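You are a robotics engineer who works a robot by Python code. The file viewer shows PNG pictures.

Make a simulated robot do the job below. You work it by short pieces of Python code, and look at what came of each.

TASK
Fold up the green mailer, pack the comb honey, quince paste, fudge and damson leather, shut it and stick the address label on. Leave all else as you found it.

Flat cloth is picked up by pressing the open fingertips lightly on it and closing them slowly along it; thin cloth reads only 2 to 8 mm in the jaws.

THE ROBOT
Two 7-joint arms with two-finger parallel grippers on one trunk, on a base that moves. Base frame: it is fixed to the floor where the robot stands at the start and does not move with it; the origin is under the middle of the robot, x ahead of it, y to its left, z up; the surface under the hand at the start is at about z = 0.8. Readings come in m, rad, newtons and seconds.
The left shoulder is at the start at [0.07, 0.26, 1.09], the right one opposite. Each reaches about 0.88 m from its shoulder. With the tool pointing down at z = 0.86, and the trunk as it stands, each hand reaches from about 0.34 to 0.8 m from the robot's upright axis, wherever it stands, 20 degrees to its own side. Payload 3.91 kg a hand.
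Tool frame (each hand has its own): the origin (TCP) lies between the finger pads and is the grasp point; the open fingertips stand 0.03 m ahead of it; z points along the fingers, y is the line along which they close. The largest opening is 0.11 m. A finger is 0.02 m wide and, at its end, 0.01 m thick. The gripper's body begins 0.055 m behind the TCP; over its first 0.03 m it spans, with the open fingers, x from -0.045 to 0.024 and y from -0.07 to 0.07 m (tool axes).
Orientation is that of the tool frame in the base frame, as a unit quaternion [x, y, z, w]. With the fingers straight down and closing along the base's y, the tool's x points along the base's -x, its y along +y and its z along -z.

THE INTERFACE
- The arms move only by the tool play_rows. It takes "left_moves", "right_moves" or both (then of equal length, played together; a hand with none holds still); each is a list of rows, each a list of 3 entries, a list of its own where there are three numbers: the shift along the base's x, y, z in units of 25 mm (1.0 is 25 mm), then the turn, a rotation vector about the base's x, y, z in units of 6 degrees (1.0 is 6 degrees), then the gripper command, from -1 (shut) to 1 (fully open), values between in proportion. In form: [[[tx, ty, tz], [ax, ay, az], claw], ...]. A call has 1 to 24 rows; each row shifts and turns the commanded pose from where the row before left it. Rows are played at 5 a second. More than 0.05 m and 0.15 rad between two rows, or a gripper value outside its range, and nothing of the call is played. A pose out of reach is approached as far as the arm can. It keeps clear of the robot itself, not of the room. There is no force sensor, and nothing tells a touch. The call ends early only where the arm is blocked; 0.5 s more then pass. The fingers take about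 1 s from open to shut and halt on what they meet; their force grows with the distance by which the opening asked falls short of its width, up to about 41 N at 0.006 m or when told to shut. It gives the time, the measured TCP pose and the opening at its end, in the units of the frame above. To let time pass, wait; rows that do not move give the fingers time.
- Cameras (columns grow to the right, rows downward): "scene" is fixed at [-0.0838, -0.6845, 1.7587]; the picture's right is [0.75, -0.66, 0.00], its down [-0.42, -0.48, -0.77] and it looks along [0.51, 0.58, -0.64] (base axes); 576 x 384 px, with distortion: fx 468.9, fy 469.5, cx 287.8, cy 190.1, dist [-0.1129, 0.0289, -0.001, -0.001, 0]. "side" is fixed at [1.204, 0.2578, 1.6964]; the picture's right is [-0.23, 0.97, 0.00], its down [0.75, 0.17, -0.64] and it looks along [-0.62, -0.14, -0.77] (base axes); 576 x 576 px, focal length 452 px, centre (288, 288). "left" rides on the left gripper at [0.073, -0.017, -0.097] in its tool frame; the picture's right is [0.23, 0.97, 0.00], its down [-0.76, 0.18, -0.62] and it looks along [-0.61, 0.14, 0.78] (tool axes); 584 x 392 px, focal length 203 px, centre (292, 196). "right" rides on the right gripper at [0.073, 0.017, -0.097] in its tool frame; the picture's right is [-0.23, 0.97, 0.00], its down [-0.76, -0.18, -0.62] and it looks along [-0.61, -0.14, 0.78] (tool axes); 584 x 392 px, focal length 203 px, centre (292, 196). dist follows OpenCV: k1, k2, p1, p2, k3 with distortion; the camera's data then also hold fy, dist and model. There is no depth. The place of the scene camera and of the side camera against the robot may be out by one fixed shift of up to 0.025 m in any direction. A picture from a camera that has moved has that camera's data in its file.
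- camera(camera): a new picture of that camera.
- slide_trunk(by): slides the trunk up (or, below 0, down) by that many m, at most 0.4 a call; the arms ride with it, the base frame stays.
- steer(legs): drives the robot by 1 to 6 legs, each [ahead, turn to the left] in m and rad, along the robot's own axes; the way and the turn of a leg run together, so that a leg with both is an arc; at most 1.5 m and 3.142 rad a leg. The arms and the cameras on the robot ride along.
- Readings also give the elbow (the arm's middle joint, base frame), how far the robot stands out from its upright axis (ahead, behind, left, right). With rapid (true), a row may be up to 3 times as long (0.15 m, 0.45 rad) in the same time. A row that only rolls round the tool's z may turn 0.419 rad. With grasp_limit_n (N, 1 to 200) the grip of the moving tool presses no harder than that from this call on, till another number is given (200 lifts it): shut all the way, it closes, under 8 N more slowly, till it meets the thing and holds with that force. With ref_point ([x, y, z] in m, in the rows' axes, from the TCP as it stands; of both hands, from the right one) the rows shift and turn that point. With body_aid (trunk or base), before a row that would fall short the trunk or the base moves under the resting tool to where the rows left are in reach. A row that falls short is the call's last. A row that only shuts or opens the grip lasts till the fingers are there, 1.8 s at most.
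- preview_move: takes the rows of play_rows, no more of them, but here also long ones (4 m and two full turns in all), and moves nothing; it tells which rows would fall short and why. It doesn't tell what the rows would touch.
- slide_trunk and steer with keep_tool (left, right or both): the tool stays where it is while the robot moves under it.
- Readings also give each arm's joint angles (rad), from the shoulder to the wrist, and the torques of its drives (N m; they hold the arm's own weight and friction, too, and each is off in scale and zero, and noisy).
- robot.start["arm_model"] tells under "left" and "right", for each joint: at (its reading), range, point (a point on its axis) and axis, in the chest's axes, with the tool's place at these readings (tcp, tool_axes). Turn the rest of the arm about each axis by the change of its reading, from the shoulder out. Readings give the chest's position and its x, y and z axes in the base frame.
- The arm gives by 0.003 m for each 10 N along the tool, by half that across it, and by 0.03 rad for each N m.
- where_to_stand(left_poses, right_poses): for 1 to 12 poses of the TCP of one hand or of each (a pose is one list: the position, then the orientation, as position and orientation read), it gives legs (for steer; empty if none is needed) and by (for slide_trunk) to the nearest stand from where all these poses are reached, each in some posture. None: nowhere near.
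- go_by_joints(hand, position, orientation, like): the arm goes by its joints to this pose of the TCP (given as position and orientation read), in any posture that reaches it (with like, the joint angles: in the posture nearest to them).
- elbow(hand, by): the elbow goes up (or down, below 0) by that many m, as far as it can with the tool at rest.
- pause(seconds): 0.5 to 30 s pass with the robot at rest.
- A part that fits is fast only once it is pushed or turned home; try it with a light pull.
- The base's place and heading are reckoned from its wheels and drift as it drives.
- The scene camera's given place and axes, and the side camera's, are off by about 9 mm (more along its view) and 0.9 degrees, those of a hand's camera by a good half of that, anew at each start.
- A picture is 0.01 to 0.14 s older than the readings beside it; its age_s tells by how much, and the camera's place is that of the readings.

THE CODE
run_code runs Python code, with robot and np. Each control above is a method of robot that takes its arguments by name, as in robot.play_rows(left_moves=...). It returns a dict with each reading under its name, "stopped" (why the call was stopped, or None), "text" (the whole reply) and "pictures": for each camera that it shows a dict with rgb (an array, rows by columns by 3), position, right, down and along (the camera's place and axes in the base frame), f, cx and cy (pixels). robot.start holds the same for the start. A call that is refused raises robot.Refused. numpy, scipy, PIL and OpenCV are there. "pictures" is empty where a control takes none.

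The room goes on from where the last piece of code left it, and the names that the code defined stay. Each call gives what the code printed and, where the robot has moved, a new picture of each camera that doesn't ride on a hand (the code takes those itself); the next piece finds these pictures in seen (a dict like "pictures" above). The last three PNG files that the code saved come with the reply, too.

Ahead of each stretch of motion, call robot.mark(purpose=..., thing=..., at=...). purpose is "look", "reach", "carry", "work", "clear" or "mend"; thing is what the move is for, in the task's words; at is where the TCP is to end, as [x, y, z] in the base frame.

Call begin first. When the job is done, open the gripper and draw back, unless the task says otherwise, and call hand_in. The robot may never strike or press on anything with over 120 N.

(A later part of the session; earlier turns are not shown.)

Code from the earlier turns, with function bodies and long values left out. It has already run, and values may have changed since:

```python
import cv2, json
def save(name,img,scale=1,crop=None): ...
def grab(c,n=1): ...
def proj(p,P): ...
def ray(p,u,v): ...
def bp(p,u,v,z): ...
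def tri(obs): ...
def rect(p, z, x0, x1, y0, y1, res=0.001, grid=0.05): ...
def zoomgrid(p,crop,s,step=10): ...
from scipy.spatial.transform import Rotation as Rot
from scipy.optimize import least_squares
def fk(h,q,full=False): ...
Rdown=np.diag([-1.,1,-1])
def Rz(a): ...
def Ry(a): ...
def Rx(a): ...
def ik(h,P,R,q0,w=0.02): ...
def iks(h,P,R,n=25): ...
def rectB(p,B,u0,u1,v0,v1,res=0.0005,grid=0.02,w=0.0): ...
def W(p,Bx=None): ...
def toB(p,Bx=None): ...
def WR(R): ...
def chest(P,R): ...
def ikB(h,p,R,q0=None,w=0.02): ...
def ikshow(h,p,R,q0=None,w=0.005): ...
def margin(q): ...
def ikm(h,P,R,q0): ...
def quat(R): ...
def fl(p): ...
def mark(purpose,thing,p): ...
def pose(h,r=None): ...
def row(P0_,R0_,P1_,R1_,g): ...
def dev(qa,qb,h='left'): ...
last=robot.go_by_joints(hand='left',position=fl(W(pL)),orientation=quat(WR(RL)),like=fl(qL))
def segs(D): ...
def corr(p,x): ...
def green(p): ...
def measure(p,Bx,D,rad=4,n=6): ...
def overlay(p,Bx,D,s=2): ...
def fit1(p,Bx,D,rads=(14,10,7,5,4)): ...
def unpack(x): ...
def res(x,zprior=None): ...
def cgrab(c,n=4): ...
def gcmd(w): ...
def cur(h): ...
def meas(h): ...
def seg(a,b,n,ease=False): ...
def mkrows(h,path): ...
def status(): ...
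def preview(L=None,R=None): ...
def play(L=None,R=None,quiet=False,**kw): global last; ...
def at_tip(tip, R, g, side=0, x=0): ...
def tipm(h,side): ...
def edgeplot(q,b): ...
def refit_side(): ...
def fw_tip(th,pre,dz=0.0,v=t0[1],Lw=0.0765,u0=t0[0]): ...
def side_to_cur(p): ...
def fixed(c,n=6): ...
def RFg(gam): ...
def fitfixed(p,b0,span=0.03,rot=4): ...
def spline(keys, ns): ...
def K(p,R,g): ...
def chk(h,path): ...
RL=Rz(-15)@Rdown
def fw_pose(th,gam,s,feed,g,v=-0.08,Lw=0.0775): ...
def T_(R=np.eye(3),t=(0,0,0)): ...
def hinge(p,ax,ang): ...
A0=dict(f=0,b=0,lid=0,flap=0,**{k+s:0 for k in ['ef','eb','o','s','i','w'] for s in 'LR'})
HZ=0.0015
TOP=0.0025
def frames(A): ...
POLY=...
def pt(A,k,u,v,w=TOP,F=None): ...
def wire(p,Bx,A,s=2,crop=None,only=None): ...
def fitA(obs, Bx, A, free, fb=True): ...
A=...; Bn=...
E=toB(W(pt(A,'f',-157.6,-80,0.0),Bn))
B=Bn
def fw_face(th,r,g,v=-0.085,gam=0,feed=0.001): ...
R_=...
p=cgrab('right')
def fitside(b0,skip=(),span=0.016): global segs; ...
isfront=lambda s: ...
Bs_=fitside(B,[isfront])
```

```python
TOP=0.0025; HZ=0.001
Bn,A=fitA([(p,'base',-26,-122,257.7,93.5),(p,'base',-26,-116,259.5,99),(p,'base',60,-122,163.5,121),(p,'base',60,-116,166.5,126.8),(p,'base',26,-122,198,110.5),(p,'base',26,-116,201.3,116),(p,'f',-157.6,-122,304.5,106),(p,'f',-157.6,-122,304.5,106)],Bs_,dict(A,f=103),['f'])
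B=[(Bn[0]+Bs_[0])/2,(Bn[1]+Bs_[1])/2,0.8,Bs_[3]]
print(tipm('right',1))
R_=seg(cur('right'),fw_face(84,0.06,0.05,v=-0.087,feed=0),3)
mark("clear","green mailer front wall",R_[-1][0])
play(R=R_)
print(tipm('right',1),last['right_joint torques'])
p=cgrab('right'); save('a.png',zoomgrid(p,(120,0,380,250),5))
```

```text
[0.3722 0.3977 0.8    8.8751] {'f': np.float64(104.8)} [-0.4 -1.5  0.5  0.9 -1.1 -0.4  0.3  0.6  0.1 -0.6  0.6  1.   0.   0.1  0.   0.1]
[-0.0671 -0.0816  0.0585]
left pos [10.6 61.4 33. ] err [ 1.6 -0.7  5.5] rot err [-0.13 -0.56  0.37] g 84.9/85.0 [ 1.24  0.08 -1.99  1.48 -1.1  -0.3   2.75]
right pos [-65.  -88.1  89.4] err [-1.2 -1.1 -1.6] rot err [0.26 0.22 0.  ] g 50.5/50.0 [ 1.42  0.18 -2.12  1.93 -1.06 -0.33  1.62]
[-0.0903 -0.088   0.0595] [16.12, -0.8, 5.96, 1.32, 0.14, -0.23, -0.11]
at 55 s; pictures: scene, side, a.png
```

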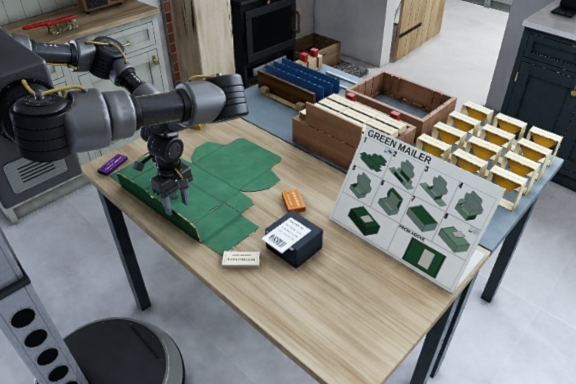

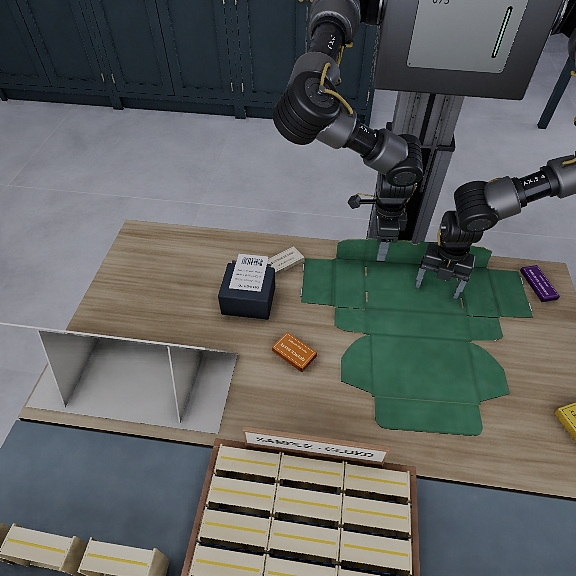

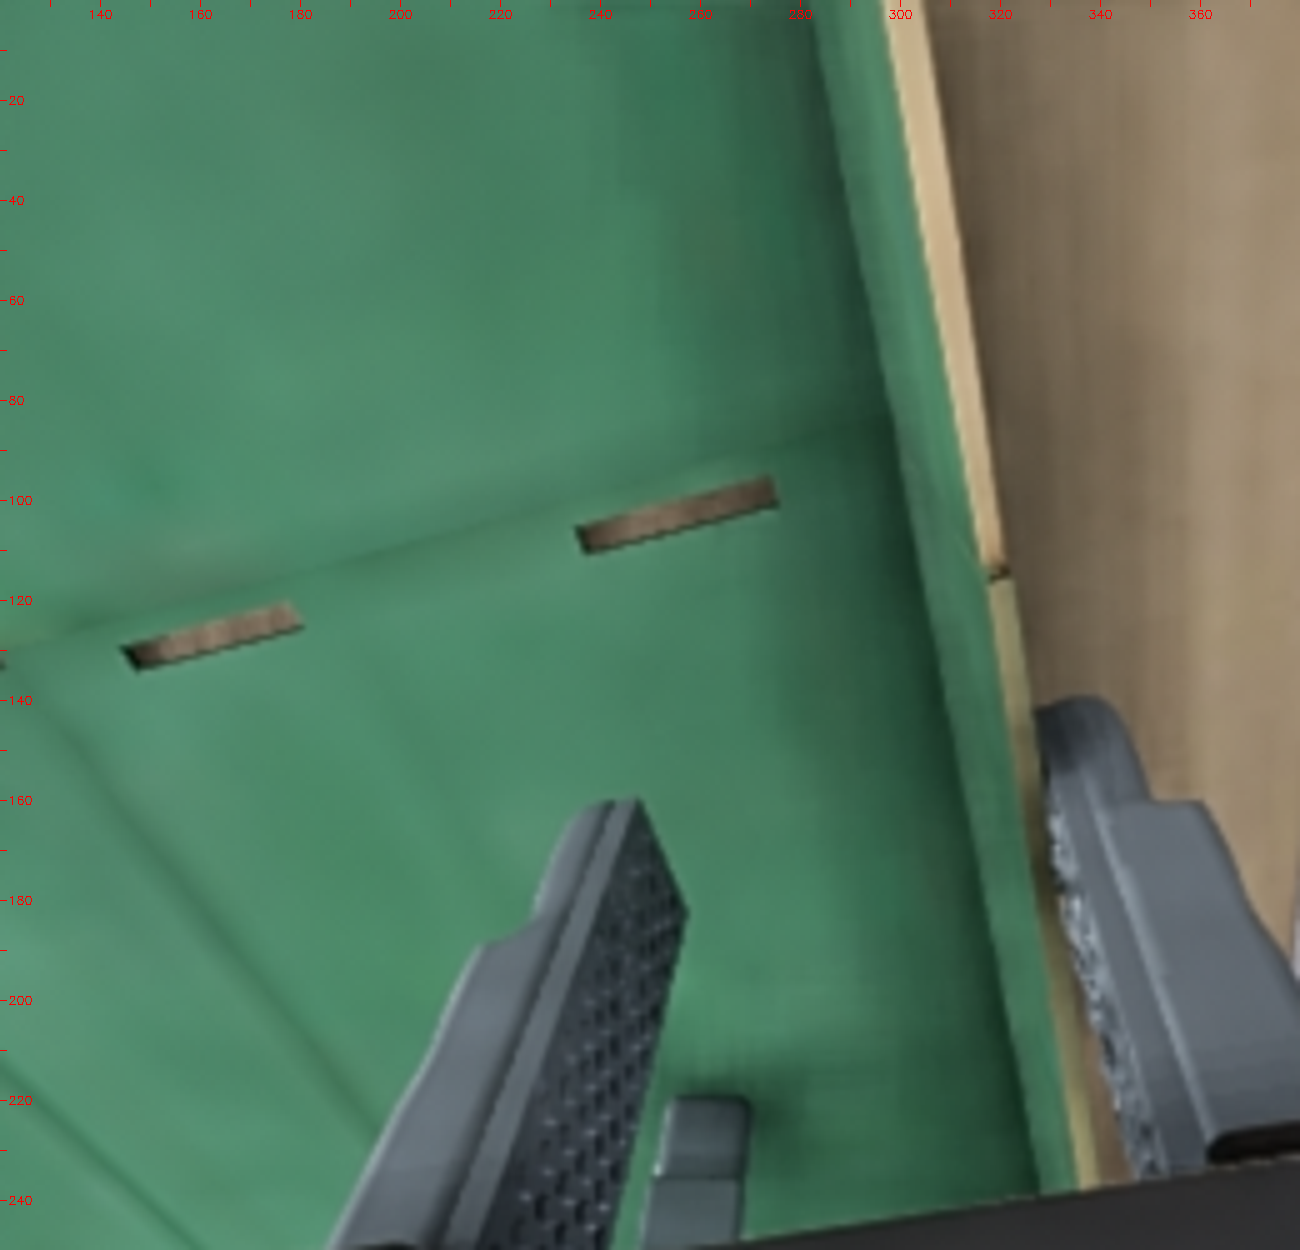

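```python
Bn,A=fitA([(p,'base',-26,-122,234.7,105.3),(p,'base',-26,-116,237,111),(p,'base',-60,-122,274.5,95),(p,'base',60,-122,144,129.7),(p,'base',60,-116,147,134.3),(p,'base',26,-122,178,120),(p,'base',26,-116,181,125.5),(p,'f',-157.6,-122,317.5,116.5),(p,'f',-157.6,-122,317.5,116.5)],B,dict(A,f=85),['f'])
R_=[fw_face(th,0.062,0.05,v=-0.087,feed=0.003) for th in [94,104,113,120]]
mark("work","green mailer front wall",R_[-1][0])
if preview(R=R_): play(R=R_)
print(tipm('right',1),last['right_joint torques'])
p=cgrab('right'); save('a.png',zoomgrid(p,(120,0,380,250),5))
```

```text
[0.3725 0.3978 0.8    8.9095] {'f': np.float64(85.0)} [-0.  -0.7  0.6  1.1  0.4 -1.  -1.3 -0.8  0.3  1.  -0.5 -0.3  0.5  1.   0.   0.1  0.   0.1]
preview: every row is in reach
left pos [10.6 61.4 33. ] err [ 1.6 -0.7  5.5] rot err [-0.13 -0.56  0.37] g 84.9/85.0 [ 1.24  0.08 -1.99  1.48 -1.1  -0.3   2.75]
right pos [-23.3 -87.   84.1] err [ 0.   0.  -1.8] rot err [0.12 0.56 0.09] g 50.6/50.0 [ 1.42  0.17 -2.11  1.78 -1.04 -0.25  1.49]
[-0.0489 -0.0869  0.0543] [17.64, -0.6, 6.58, 0.44, 0.28, -0.75, -0.16]
at 56 s; pictures: scene, side, a.png
```

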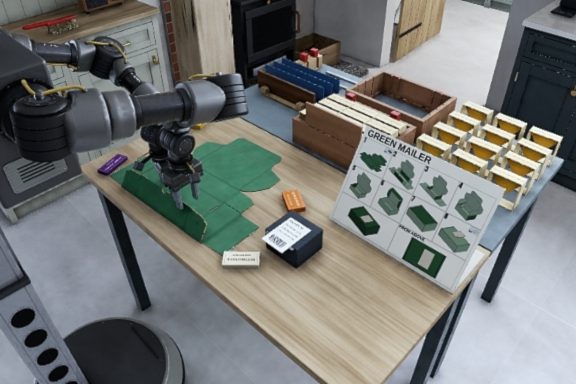

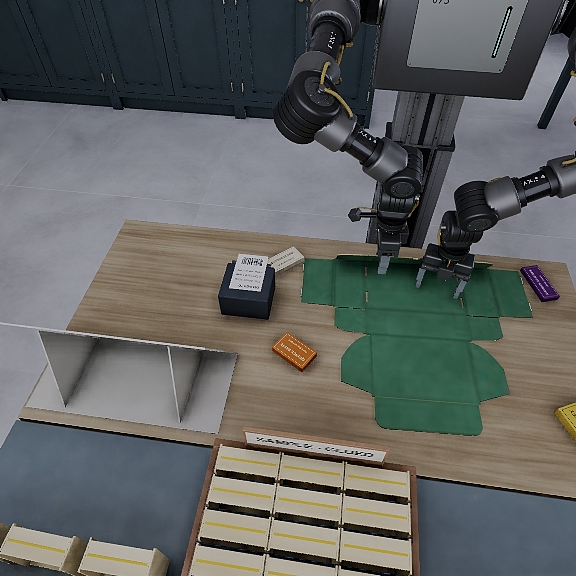

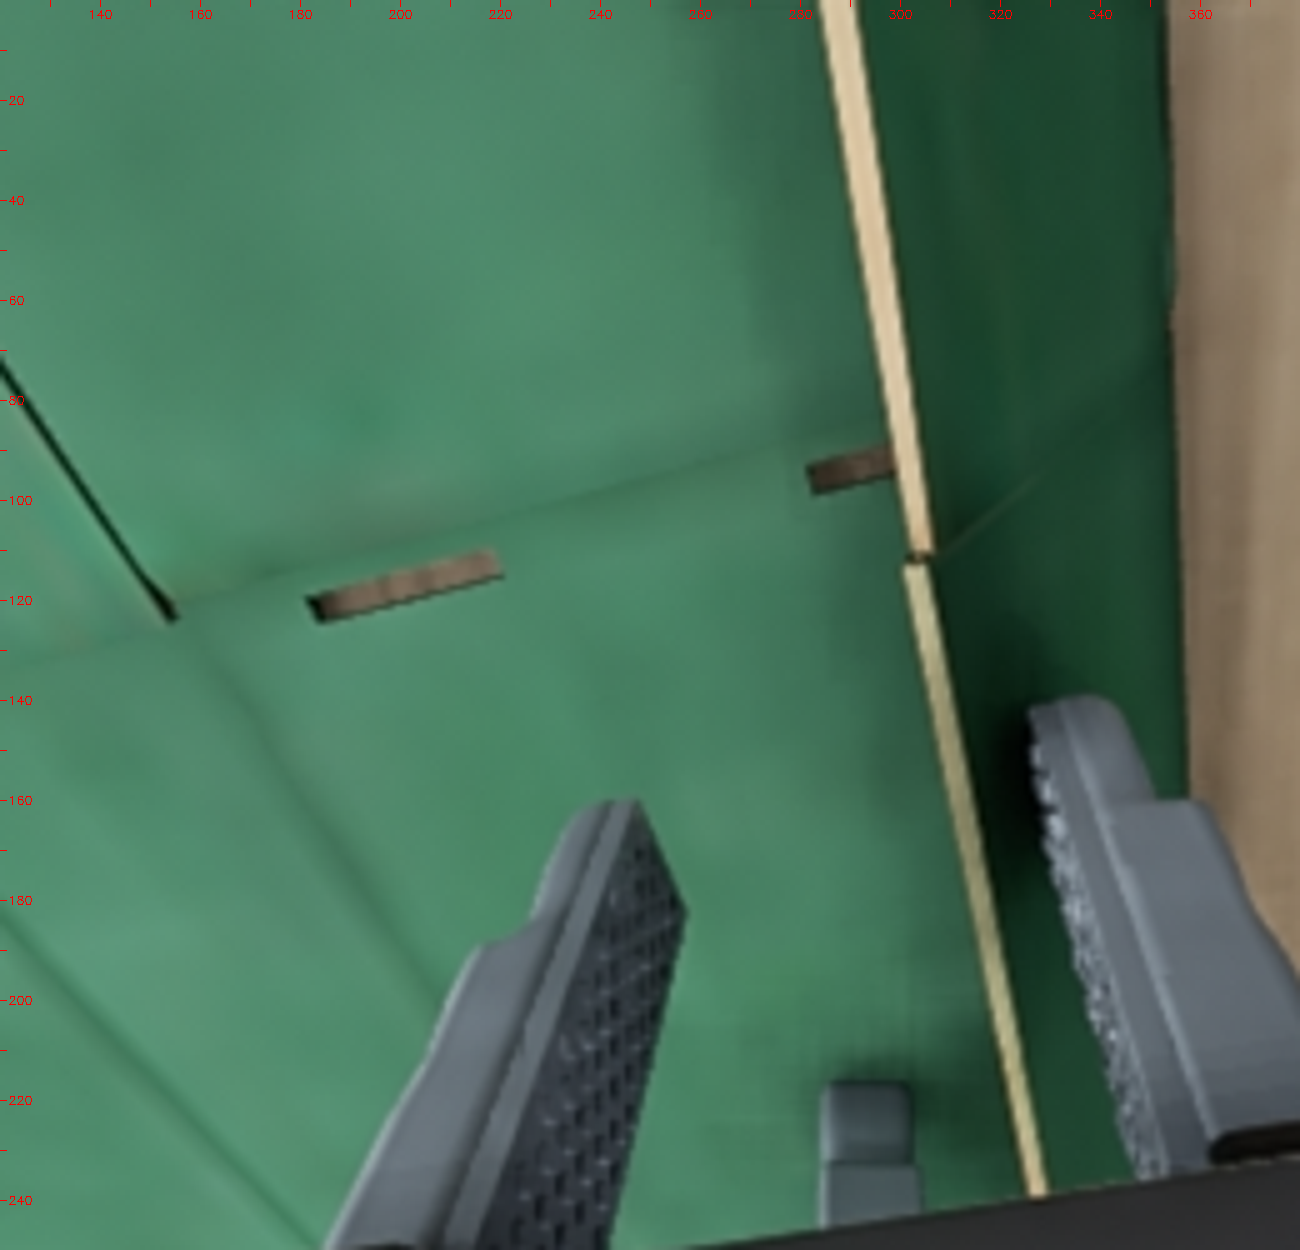

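```python
Bn,A=fitA([(p,'base',-26,-122,281,93.3),(p,'base',-26,-116,282.7,99),(p,'base',60,-122,181,119.3),(p,'base',60,-116,184,124.7),(p,'base',26,-122,218,109.5),(p,'base',26,-116,221,115),(p,'f',-157.6,-122,300.7,113),(p,'f',-157.6,-122,300.7,113)],B,dict(A,f=120),['f'])
B=[0.3722,0.3982,0.8,8.9]
RY90=Rz(90)@Rdown
rk=[cur('right'),at_tip([-0.075,-0.105,0.055],RY90,0.045),at_tip([-0.081,-0.175,0.048],RY90,0.03)]
R_=spline(rk,[3,4])
mark("reach","green mailer right front ear",R_[-1][0])
if preview(R=R_): play(R=R_)
p=cgrab('right'); save('a.png',wire(p,B,dict(A,f=91),3,(60,0,460,260)))
pl=cgrab('left'); save('b.png',wire(pl,B,dict(A,f=91),2))
```

```text
[0.373  0.3967 0.8    8.9755] {'f': np.float64(122.5)} [ 0.  -1.3  0.4  1.2 -1.1 -0.6 -0.   1.   0.2 -0.9  0.5  1.1 -0.  -0.  -0.  -0. ]
preview: every row is in reach
left pos [ 9.7 61.4 33. ] err [ 1.3 -0.8  5.5] rot err [-0.11 -0.45  0.37] g 85.0/85.0 [ 1.24  0.08 -1.99  1.48 -1.1  -0.3   2.76]
right pos [ -82.5 -174.9   75.9] err [-1.5  0.1 -2.1] rot err [0.09 0.07 0.02] g 29.9/30.0 [ 1.4   0.41 -2.18  2.03 -1.   -0.42  1.46]
at 58 s; pictures: scene, side, a.png, b.png
```

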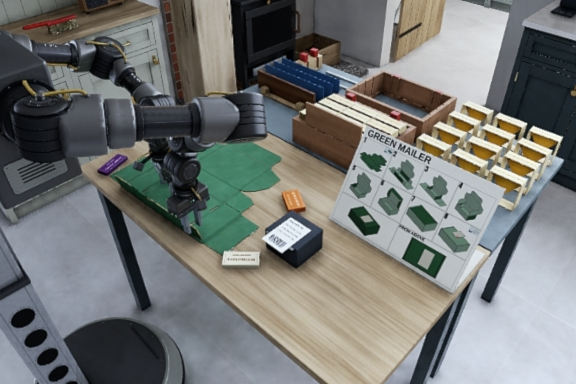

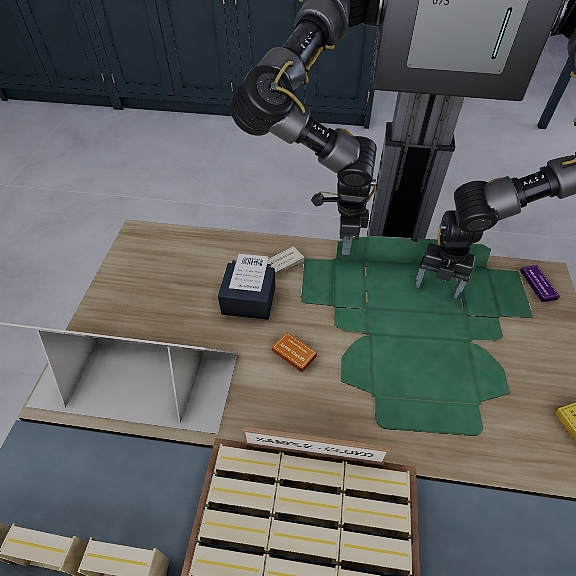

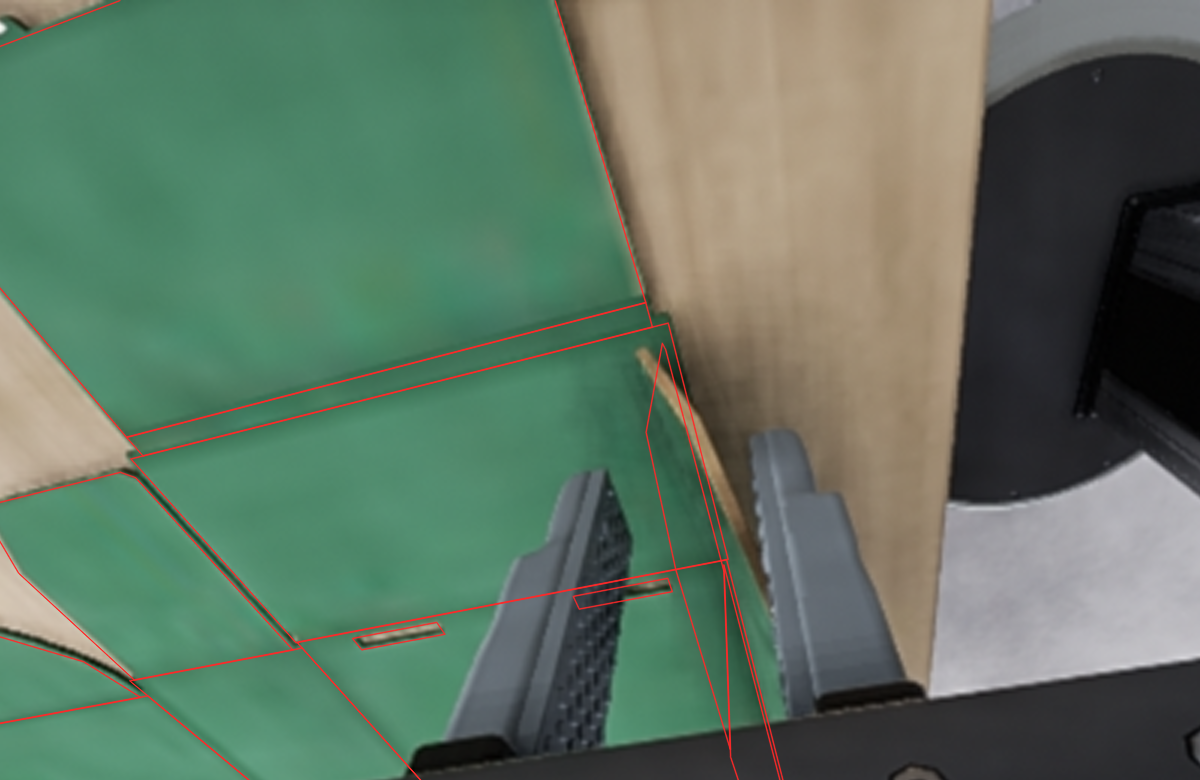

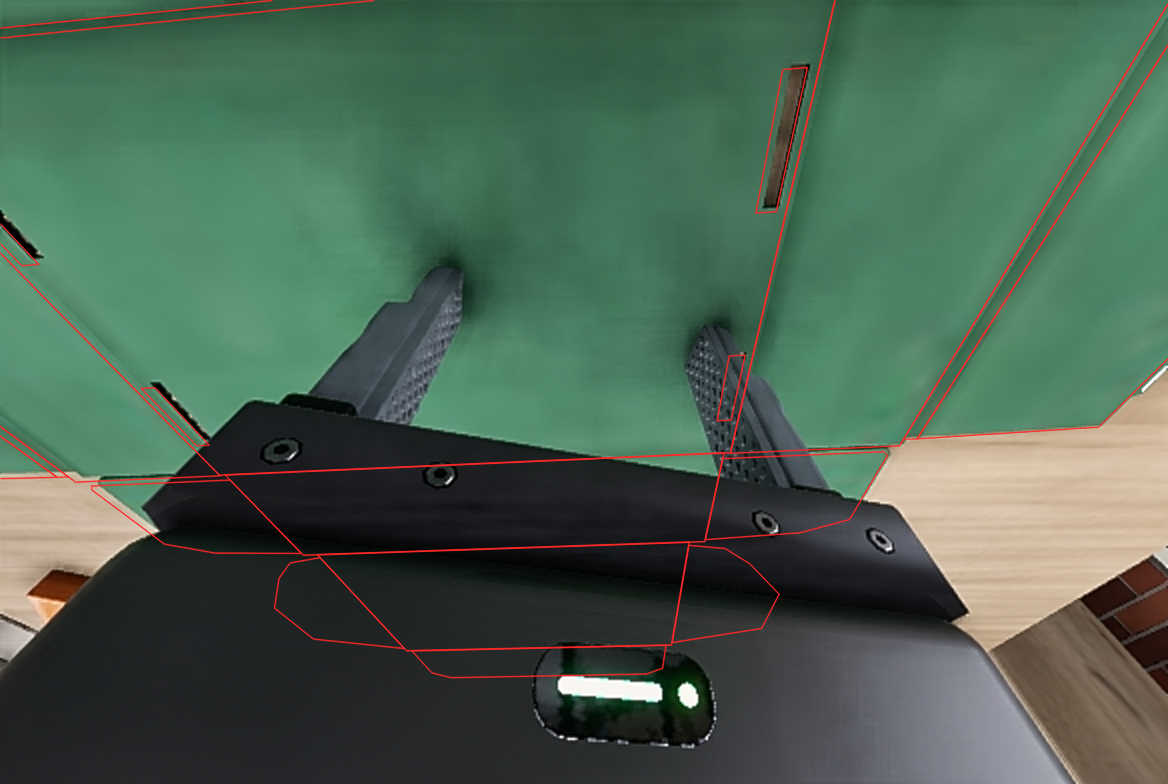

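```python
sd=fixed('side',10); sc=fixed('scene',10)
save('a.png',np.vstack([wire(sd,B,dict(A,f=a),5,(310,225,530,275),only=['f','efL','efR']) for a in (70,78,86)]+[cv2.resize(sd['rgb'].astype(np.uint8),None,fx=5,fy=5,interpolation=cv2.INTER_CUBIC)[225*5:275*5,310*5:530*5]]))
save('b.png',np.hstack([wire(sc,B,dict(A,f=a),5,(105,150,225,260),only=['f','efL','efR']) for a in (70,80)]))
save('c.png',zoomgrid(p,(230,80,380,260),6))
print(last['right_joint torques'])
```

```text
[15.37, -0.32, 5.16, 2.14, 0.04, -0.08, -0.11]
at 58 s; pictures: a.png, b.png, c.png
```

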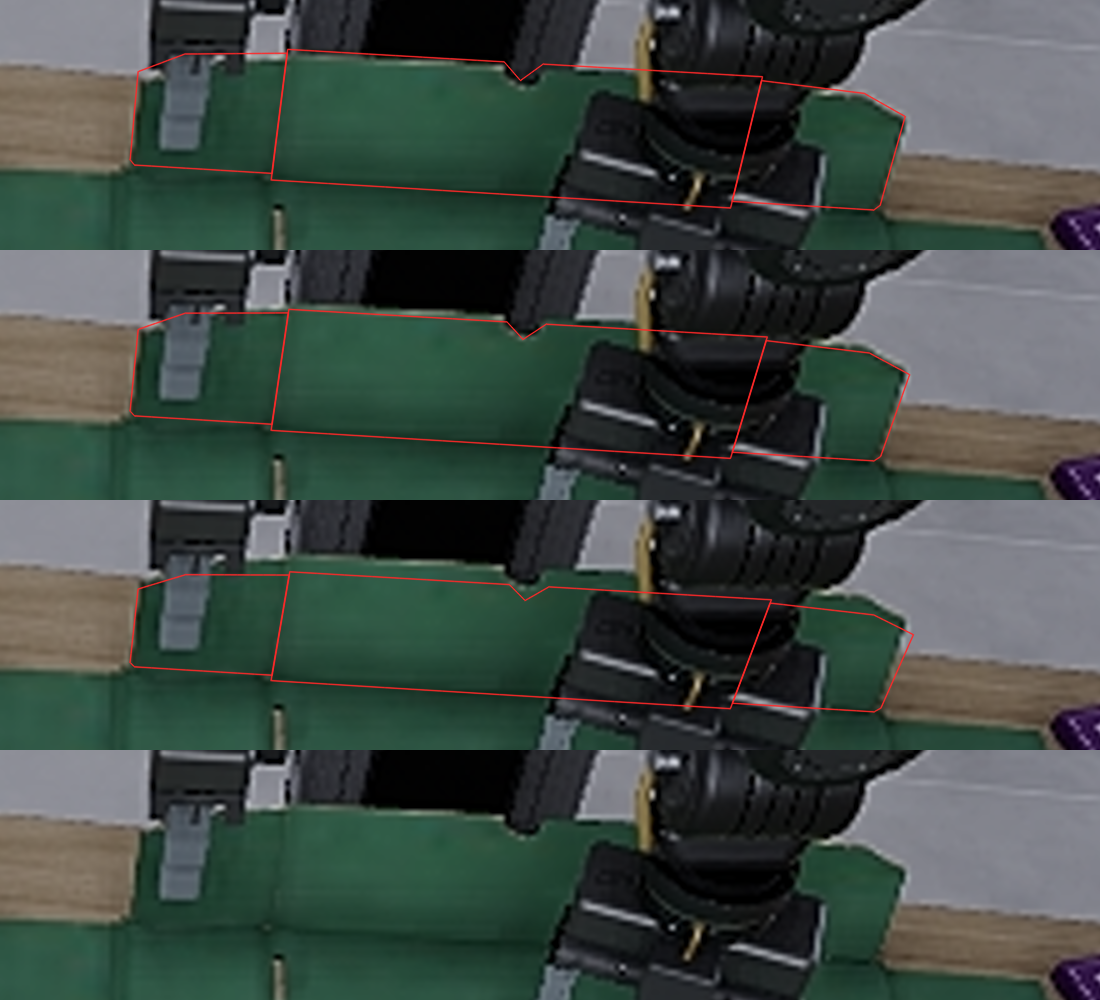

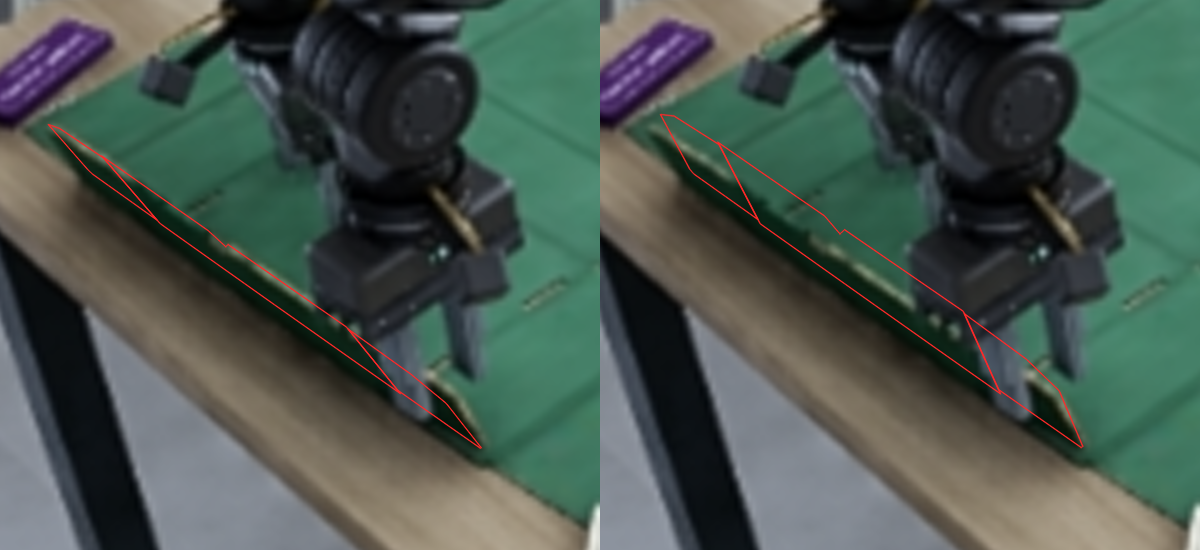

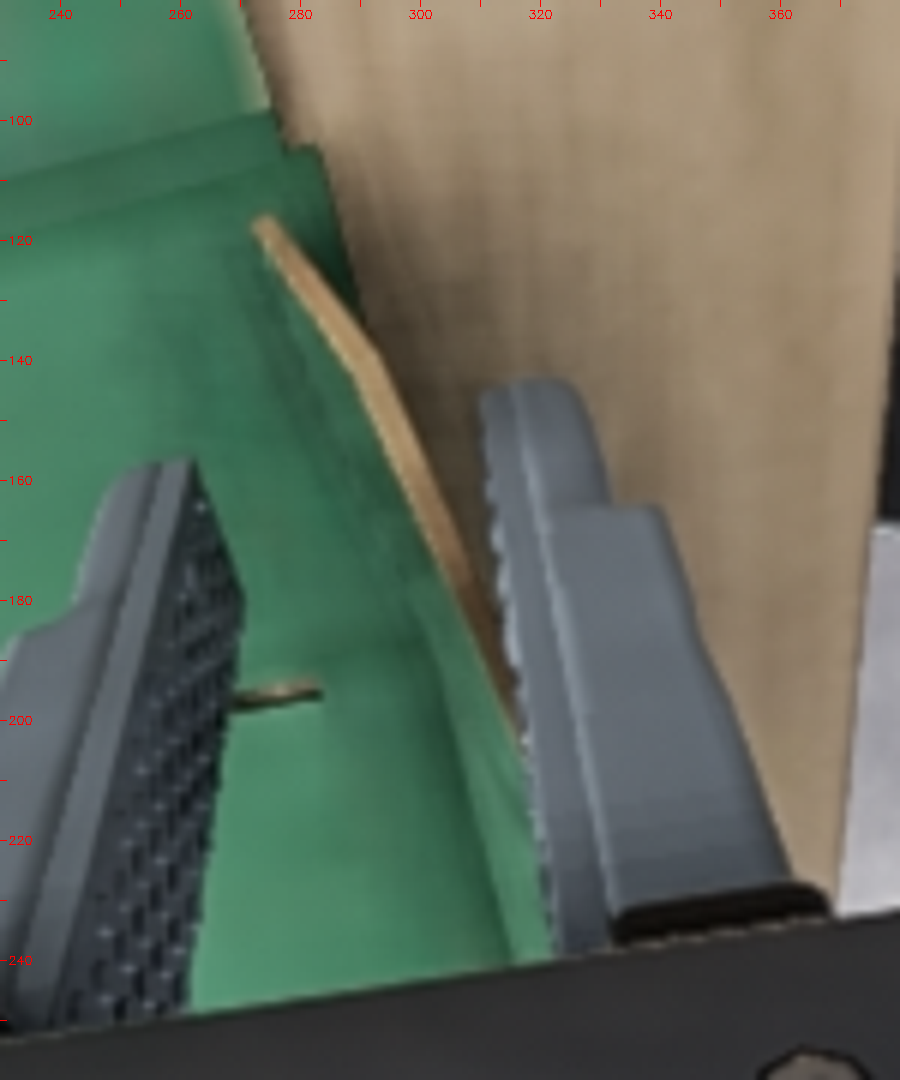

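```python
c=cur('left')
lk=[c,K([c[0][0],c[0][1],0.038],RL,0.09),K([0.024,0.045,0.037],RL,0.108),K([0.024,0.045,0.0275],RL,0.108)]
L=spline(lk,[1,2,2])
r1=at_tip([-0.094,-0.10,0.058],RY90,0.03)
R_=seg(cur('right'),r1,5,True)
R_+=[fw_face(th,0.062,0.04,v=-0.10,feed=0.002) for th in [84,97,110,122,133,141,145,145,145]]
mark("work","green mailer front wall",R_[-1][0])
if preview(L,R_): play(L,R_)
print(tipm('right',1),last['right_joint torques'])
p=cgrab('right'); save('a.png',wire(p,B,dict(A,f=145),3,(60,0,460,260)))
```

```text
preview: every row is in reach
left pos [22.8 46.7 33.2] err [-1.2  1.7  5.7] rot err [-0.12 -0.56 -0.32] g 107.9/108.0 [ 1.23  0.03 -1.97  1.36 -1.1  -0.26  2.73]
right pos [-12.  -99.5  69.8] err [-3.   0.5  1.5] rot err [-0.19  0.75  0.02] g 40.9/40.0 [ 1.4   0.19 -2.12  1.7  -1.01 -0.23  1.41]
[-0.0329 -0.0996  0.0401] [16.06, -0.34, 5.0, -0.98, 0.84, -1.71, -0.26]
at 61 s; pictures: scene, side, a.png
```

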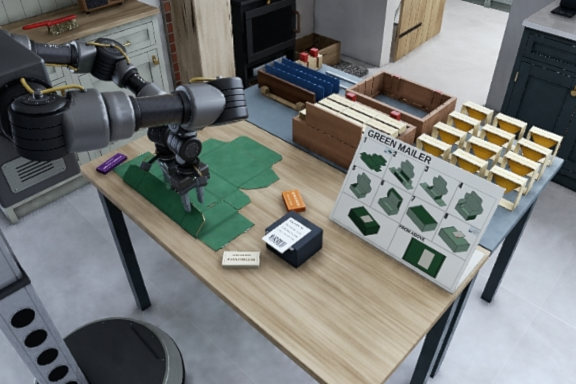

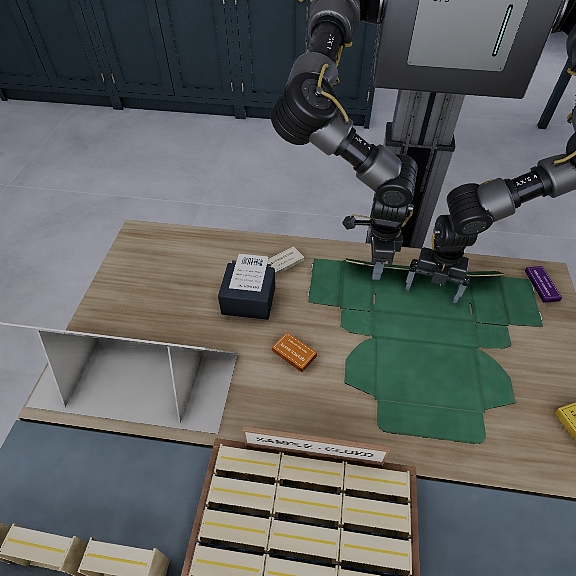

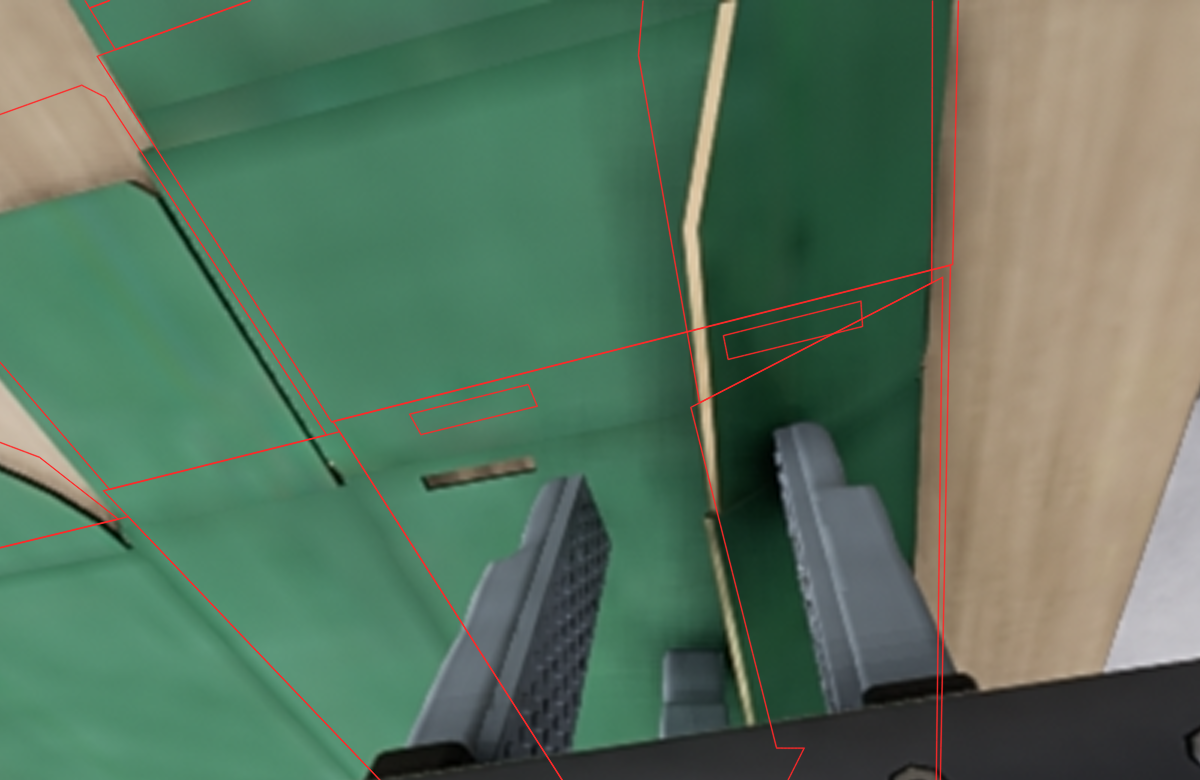

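```python
Bs_=fitside([*W([0.003,0.022,0]),8.0],[isfront,lambda s: max(s[0][0],s[1][0])<-0.02])
px=lambda X,Y:(60+X/3,Y/3)
Bn,A=fitA([(p,'base',60,-122,*px(421,478)),(p,'base',60,-116,*px(429,492)),(p,'base',26,-122,*px(531,457)),(p,'base',26,-116,*px(537,469)),(p,'oR',81.5,-201.5,*px(141,153)),(p,'f',-157.6,-122,*px(704,519)),(p,'efR',-151.6,-175,*px(683,228))],Bs_,dict(A,f=140,efR=0),['f','efR'])
B=[(Bn[0]+Bs_[0])/2,(Bn[1]+Bs_[1])/2,0.8,Bs_[3]]
status(); print(tipm('right',1),tipm('left',1),tipm('left',-1))
pl=cgrab('left'); save('b.png',wire(pl,B,A,2))
```

```text
(array([0.3803, 0.4214, 0.7996, 6.2207]), 107, np.float64(0.24270910706936014))
[0.3836 0.4202 0.8    5.5182] {'f': np.float64(138.6), 'efR': np.float64(-1.6)} [-1.6 -1.2 -1.2  0.2 -0.4 -0.8  0.   1.5  2.2  0.8  0.1 -0.3 -0.  -0.8]
left pos [ 8.4 26.4 33.2] err [-1.3  1.7  5.7] rot err [-0.09 -0.57 -0.32] g 107.9/108.0 [ 1.23  0.03 -1.97  1.36 -1.1  -0.26  2.73]
right pos [ -19.5 -121.4   69.8] err [-3.   0.3  1.5] rot err [-0.22  0.74  0.02] g 40.9/40.0 [ 1.4   0.19 -2.12  1.7  -1.01 -0.23  1.41]
[-0.0403 -0.1224  0.0401] [0.0205 0.079  0.0032] [-0.0031 -0.0263  0.0032]
at 61 s; pictures: b.png
```

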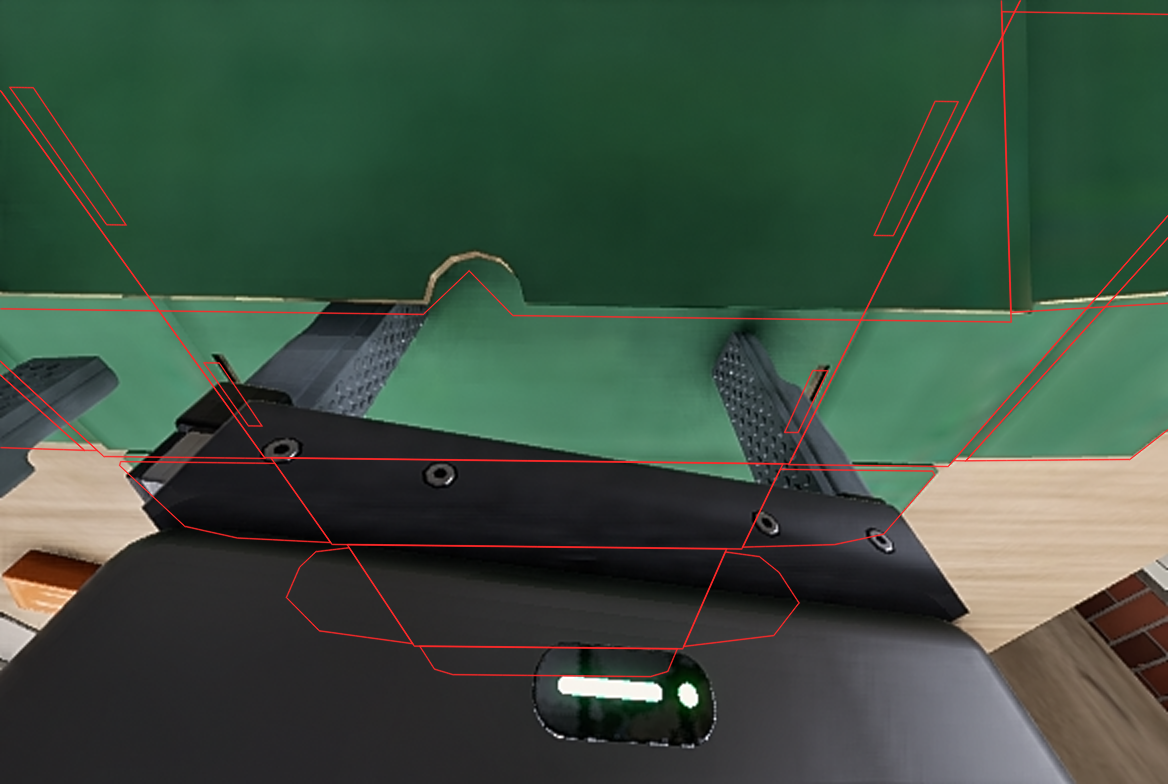

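```python
B=[0.3812,0.4215,0.8,6.1]
t0=tipm('right',1); print(t0)
r1=at_tip(t0+[0.0055,0,-0.0065],RY90,0.04,1)
R_=seg(cur('right'),r1,2)+[r1]
mark("work","green mailer front wall",R_[-1][0])
play(R=R_)
print(tipm('right',1),last['right_joint torques'])
pl=cgrab('left'); save('b.png',wire(pl,B,dict(A,f=143),2))
R_=[fw_face(th,0.056,0.04,v=t0[1],feed=0) for th in [130,115,100,86,72]]
R_[-1]=at_tip([-0.086,t0[1],0.052],RY90,0.04)
mark("clear","green mailer front wall",R_[-1][0])
play(R=R_)
print(tipm('right',1),last['right_joint torques'])
p=cgrab('right'); save('a.png',wire(p,B,dict(A,f=88),3,(60,0,460,260)))
```

```text
[-0.0394 -0.1233  0.0401]
left pos [ 9.1 25.6 33.2] err [-1.3  1.7  5.7] rot err [-0.09 -0.57 -0.32] g 107.9/108.0 [ 1.23  0.03 -1.97  1.36 -1.1  -0.26  2.73]
right pos [ -16.5 -121.2   69.8] err [-2.6  2.1  6.2] rot err [-0.43  1.    0.39] g 40.9/40.0 [ 1.39  0.19 -2.12  1.68 -1.02 -0.22  1.44]
[-0.0374 -0.1216  0.0402] [14.28, -0.12, 4.61, -1.43, 1.48, -1.93, -0.29]
left pos [ 9.2 25.6 33.2] err [-1.2  1.7  5.7] rot err [-0.05 -0.34 -0.32] g 107.9/108.0 [ 1.23  0.03 -1.97  1.38 -1.11 -0.26  2.74]
right pos [ -86.  -123.3   81.2] err [ 0.   0.1 -0.8] rot err [-0.08  0.09  0.39] g 39.9/40.0 [ 1.38  0.2  -2.13  1.96 -1.08 -0.39  1.68]
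[-0.106  -0.1234  0.0512] [14.84, -0.69, 5.38, 2.23, -0.12, 0.02, -0.13]
at 64 s; pictures: scene, side, b.png, a.png
```

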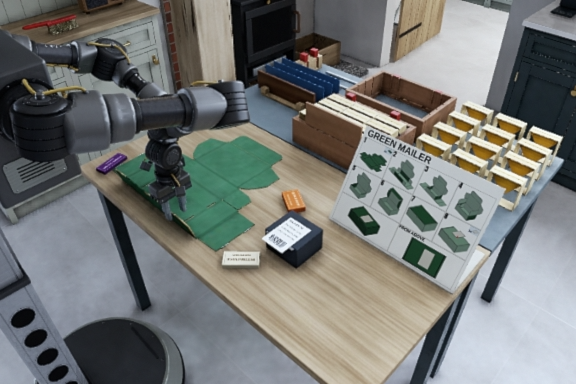

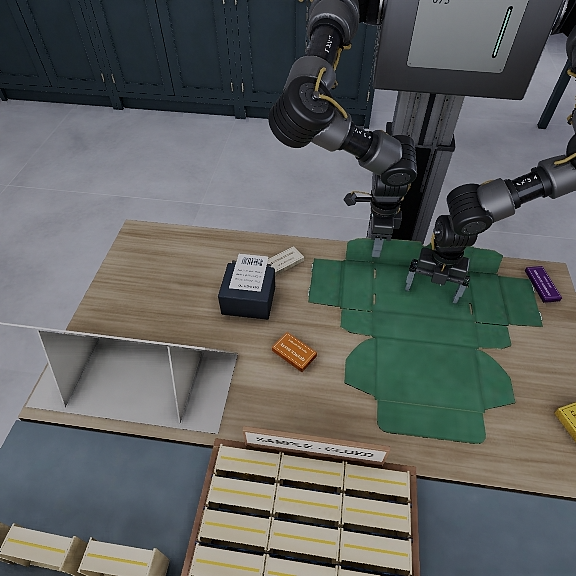

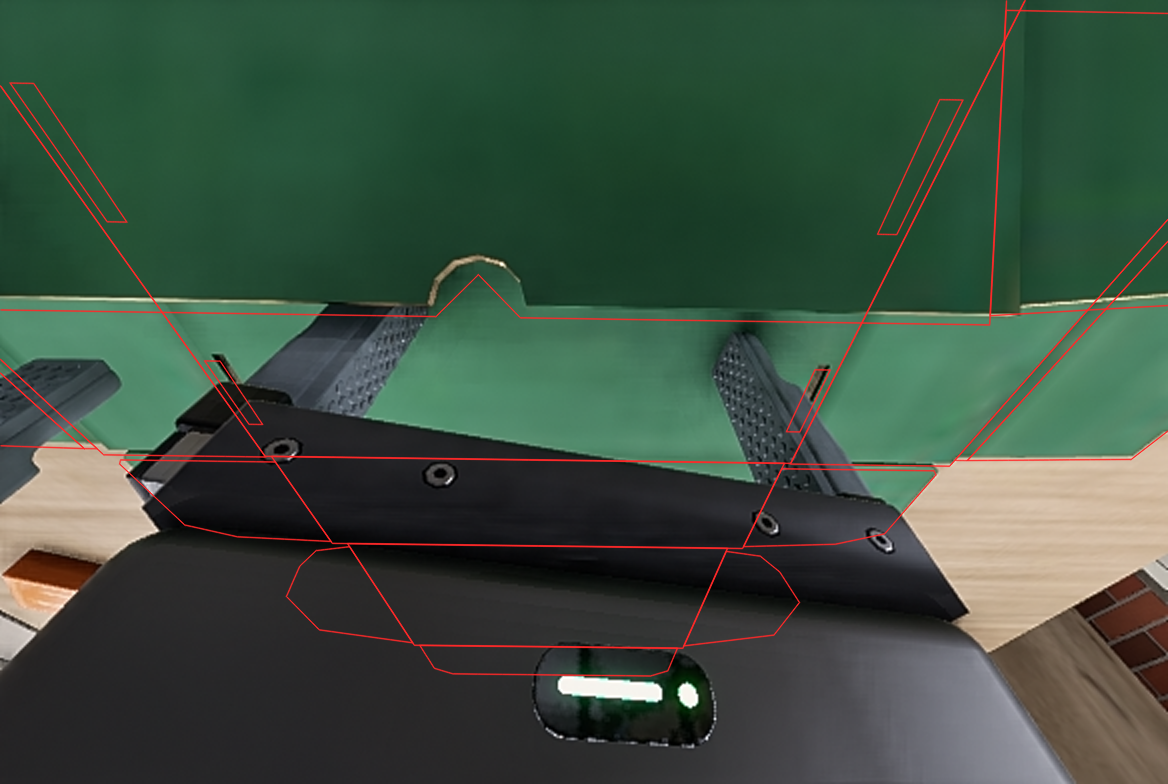

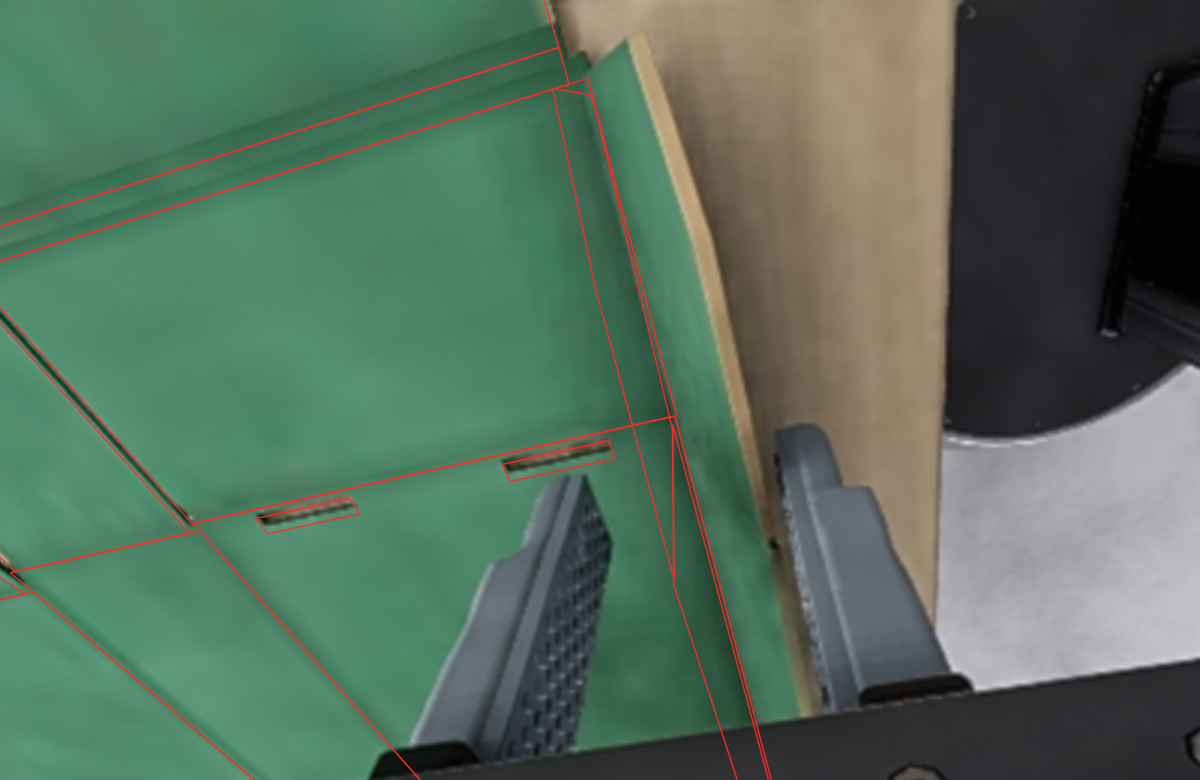

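```python
px=lambda X,Y:(60+X/3,Y/3)
Bn,A=fitA([(p,'base',60,-122,*px(257,517)),(p,'base',26,-122,*px(350,498)),(p,'base',-26,-122,*px(502,460)),(p,'base',-60,-122,*px(608,438)),(p,'f',-157.6,-122,*px(770,548)),(p,'efR',-151.6,-175,*px(694,240)),(p,'efR',-140,-198.6,*px(628,38))],B,dict(A,f=72,efR=0),['f','efR'])
c=cur('left')
lk=[c,K([c[0][0],c[0][1],0.037],RL,0.108),K([0.004,0.052,0.037],RL,0.108),K([0.004,0.052,0.0275],RL,0.108)]
L=spline(lk,[1,2,2])
def ear_front(al,s=-1,r=0.052,g=0.03,hu=-0.092,w=0.047):
    a=np.radians(al); e=np.array([np.sin(a),s*np.cos(a),0]); n=np.array([-np.cos(a),s*np.sin(a),0])
    return at_tip(np.array([hu,s*0.122,w])+r*e+n*(0.002-g/2),Rz(-s*(90+al))@Rdown,g)
r1=ear_front(0,g=0.04,hu=-0.108)
R_=seg(cur('right'),r1,5,True)
als=[4,15,27,39,51,63,75,87,97,104]
R2=[ear_front(a,hu=np.interp(a,[0,30,104],[-0.104,-0.094,-0.097]),g=np.interp(a,[0,30],[0.035,0.03])) for a in np.linspace(0,104,15)[1:]]
print(chk('right',R_+R2))
if preview(L,R_+R2):
    mark("work","green mailer right front ear",R2[-1][0])
    play(L,R_+R2)
print(last['right_joint torques'])
p=cgrab('right'); save('a.png',wire(p,B,dict(A,f=78,efR=104),2))
```

```text
[0.3787 0.4203 0.8    7.0945] {'f': np.float64(73.6), 'efR': np.float64(-0.0)} [ 0.   0.6 -0.1 -0.5 -0.1  0.   0.  -1.1 -0.  -0.  -0.2 -0.6  0.2  0.8]
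(np.float64(0.015115024404336559), np.float64(7.4285714285714475))
preview: every row is in reach
left pos [ 3.  52.7 33.5] err [-1.   0.7  6. ] rot err [-0.04 -0.23  0.18] g 107.8/108.0 [ 1.25  0.1  -1.99  1.48 -1.09 -0.27  2.72]
right pos [-52.1 -97.9  75.9] err [-2.4 -1.1 -1.1] rot err [-0.21 -0.24  0.52] g 30.1/30.0 [ 1.45  0.1  -2.2   1.82 -0.97 -0.27 -0.17]
[16.11, -0.45, 5.83, 1.88, 0.24, -0.05, -0.16]
at 68 s; pictures: scene, side, a.png
```

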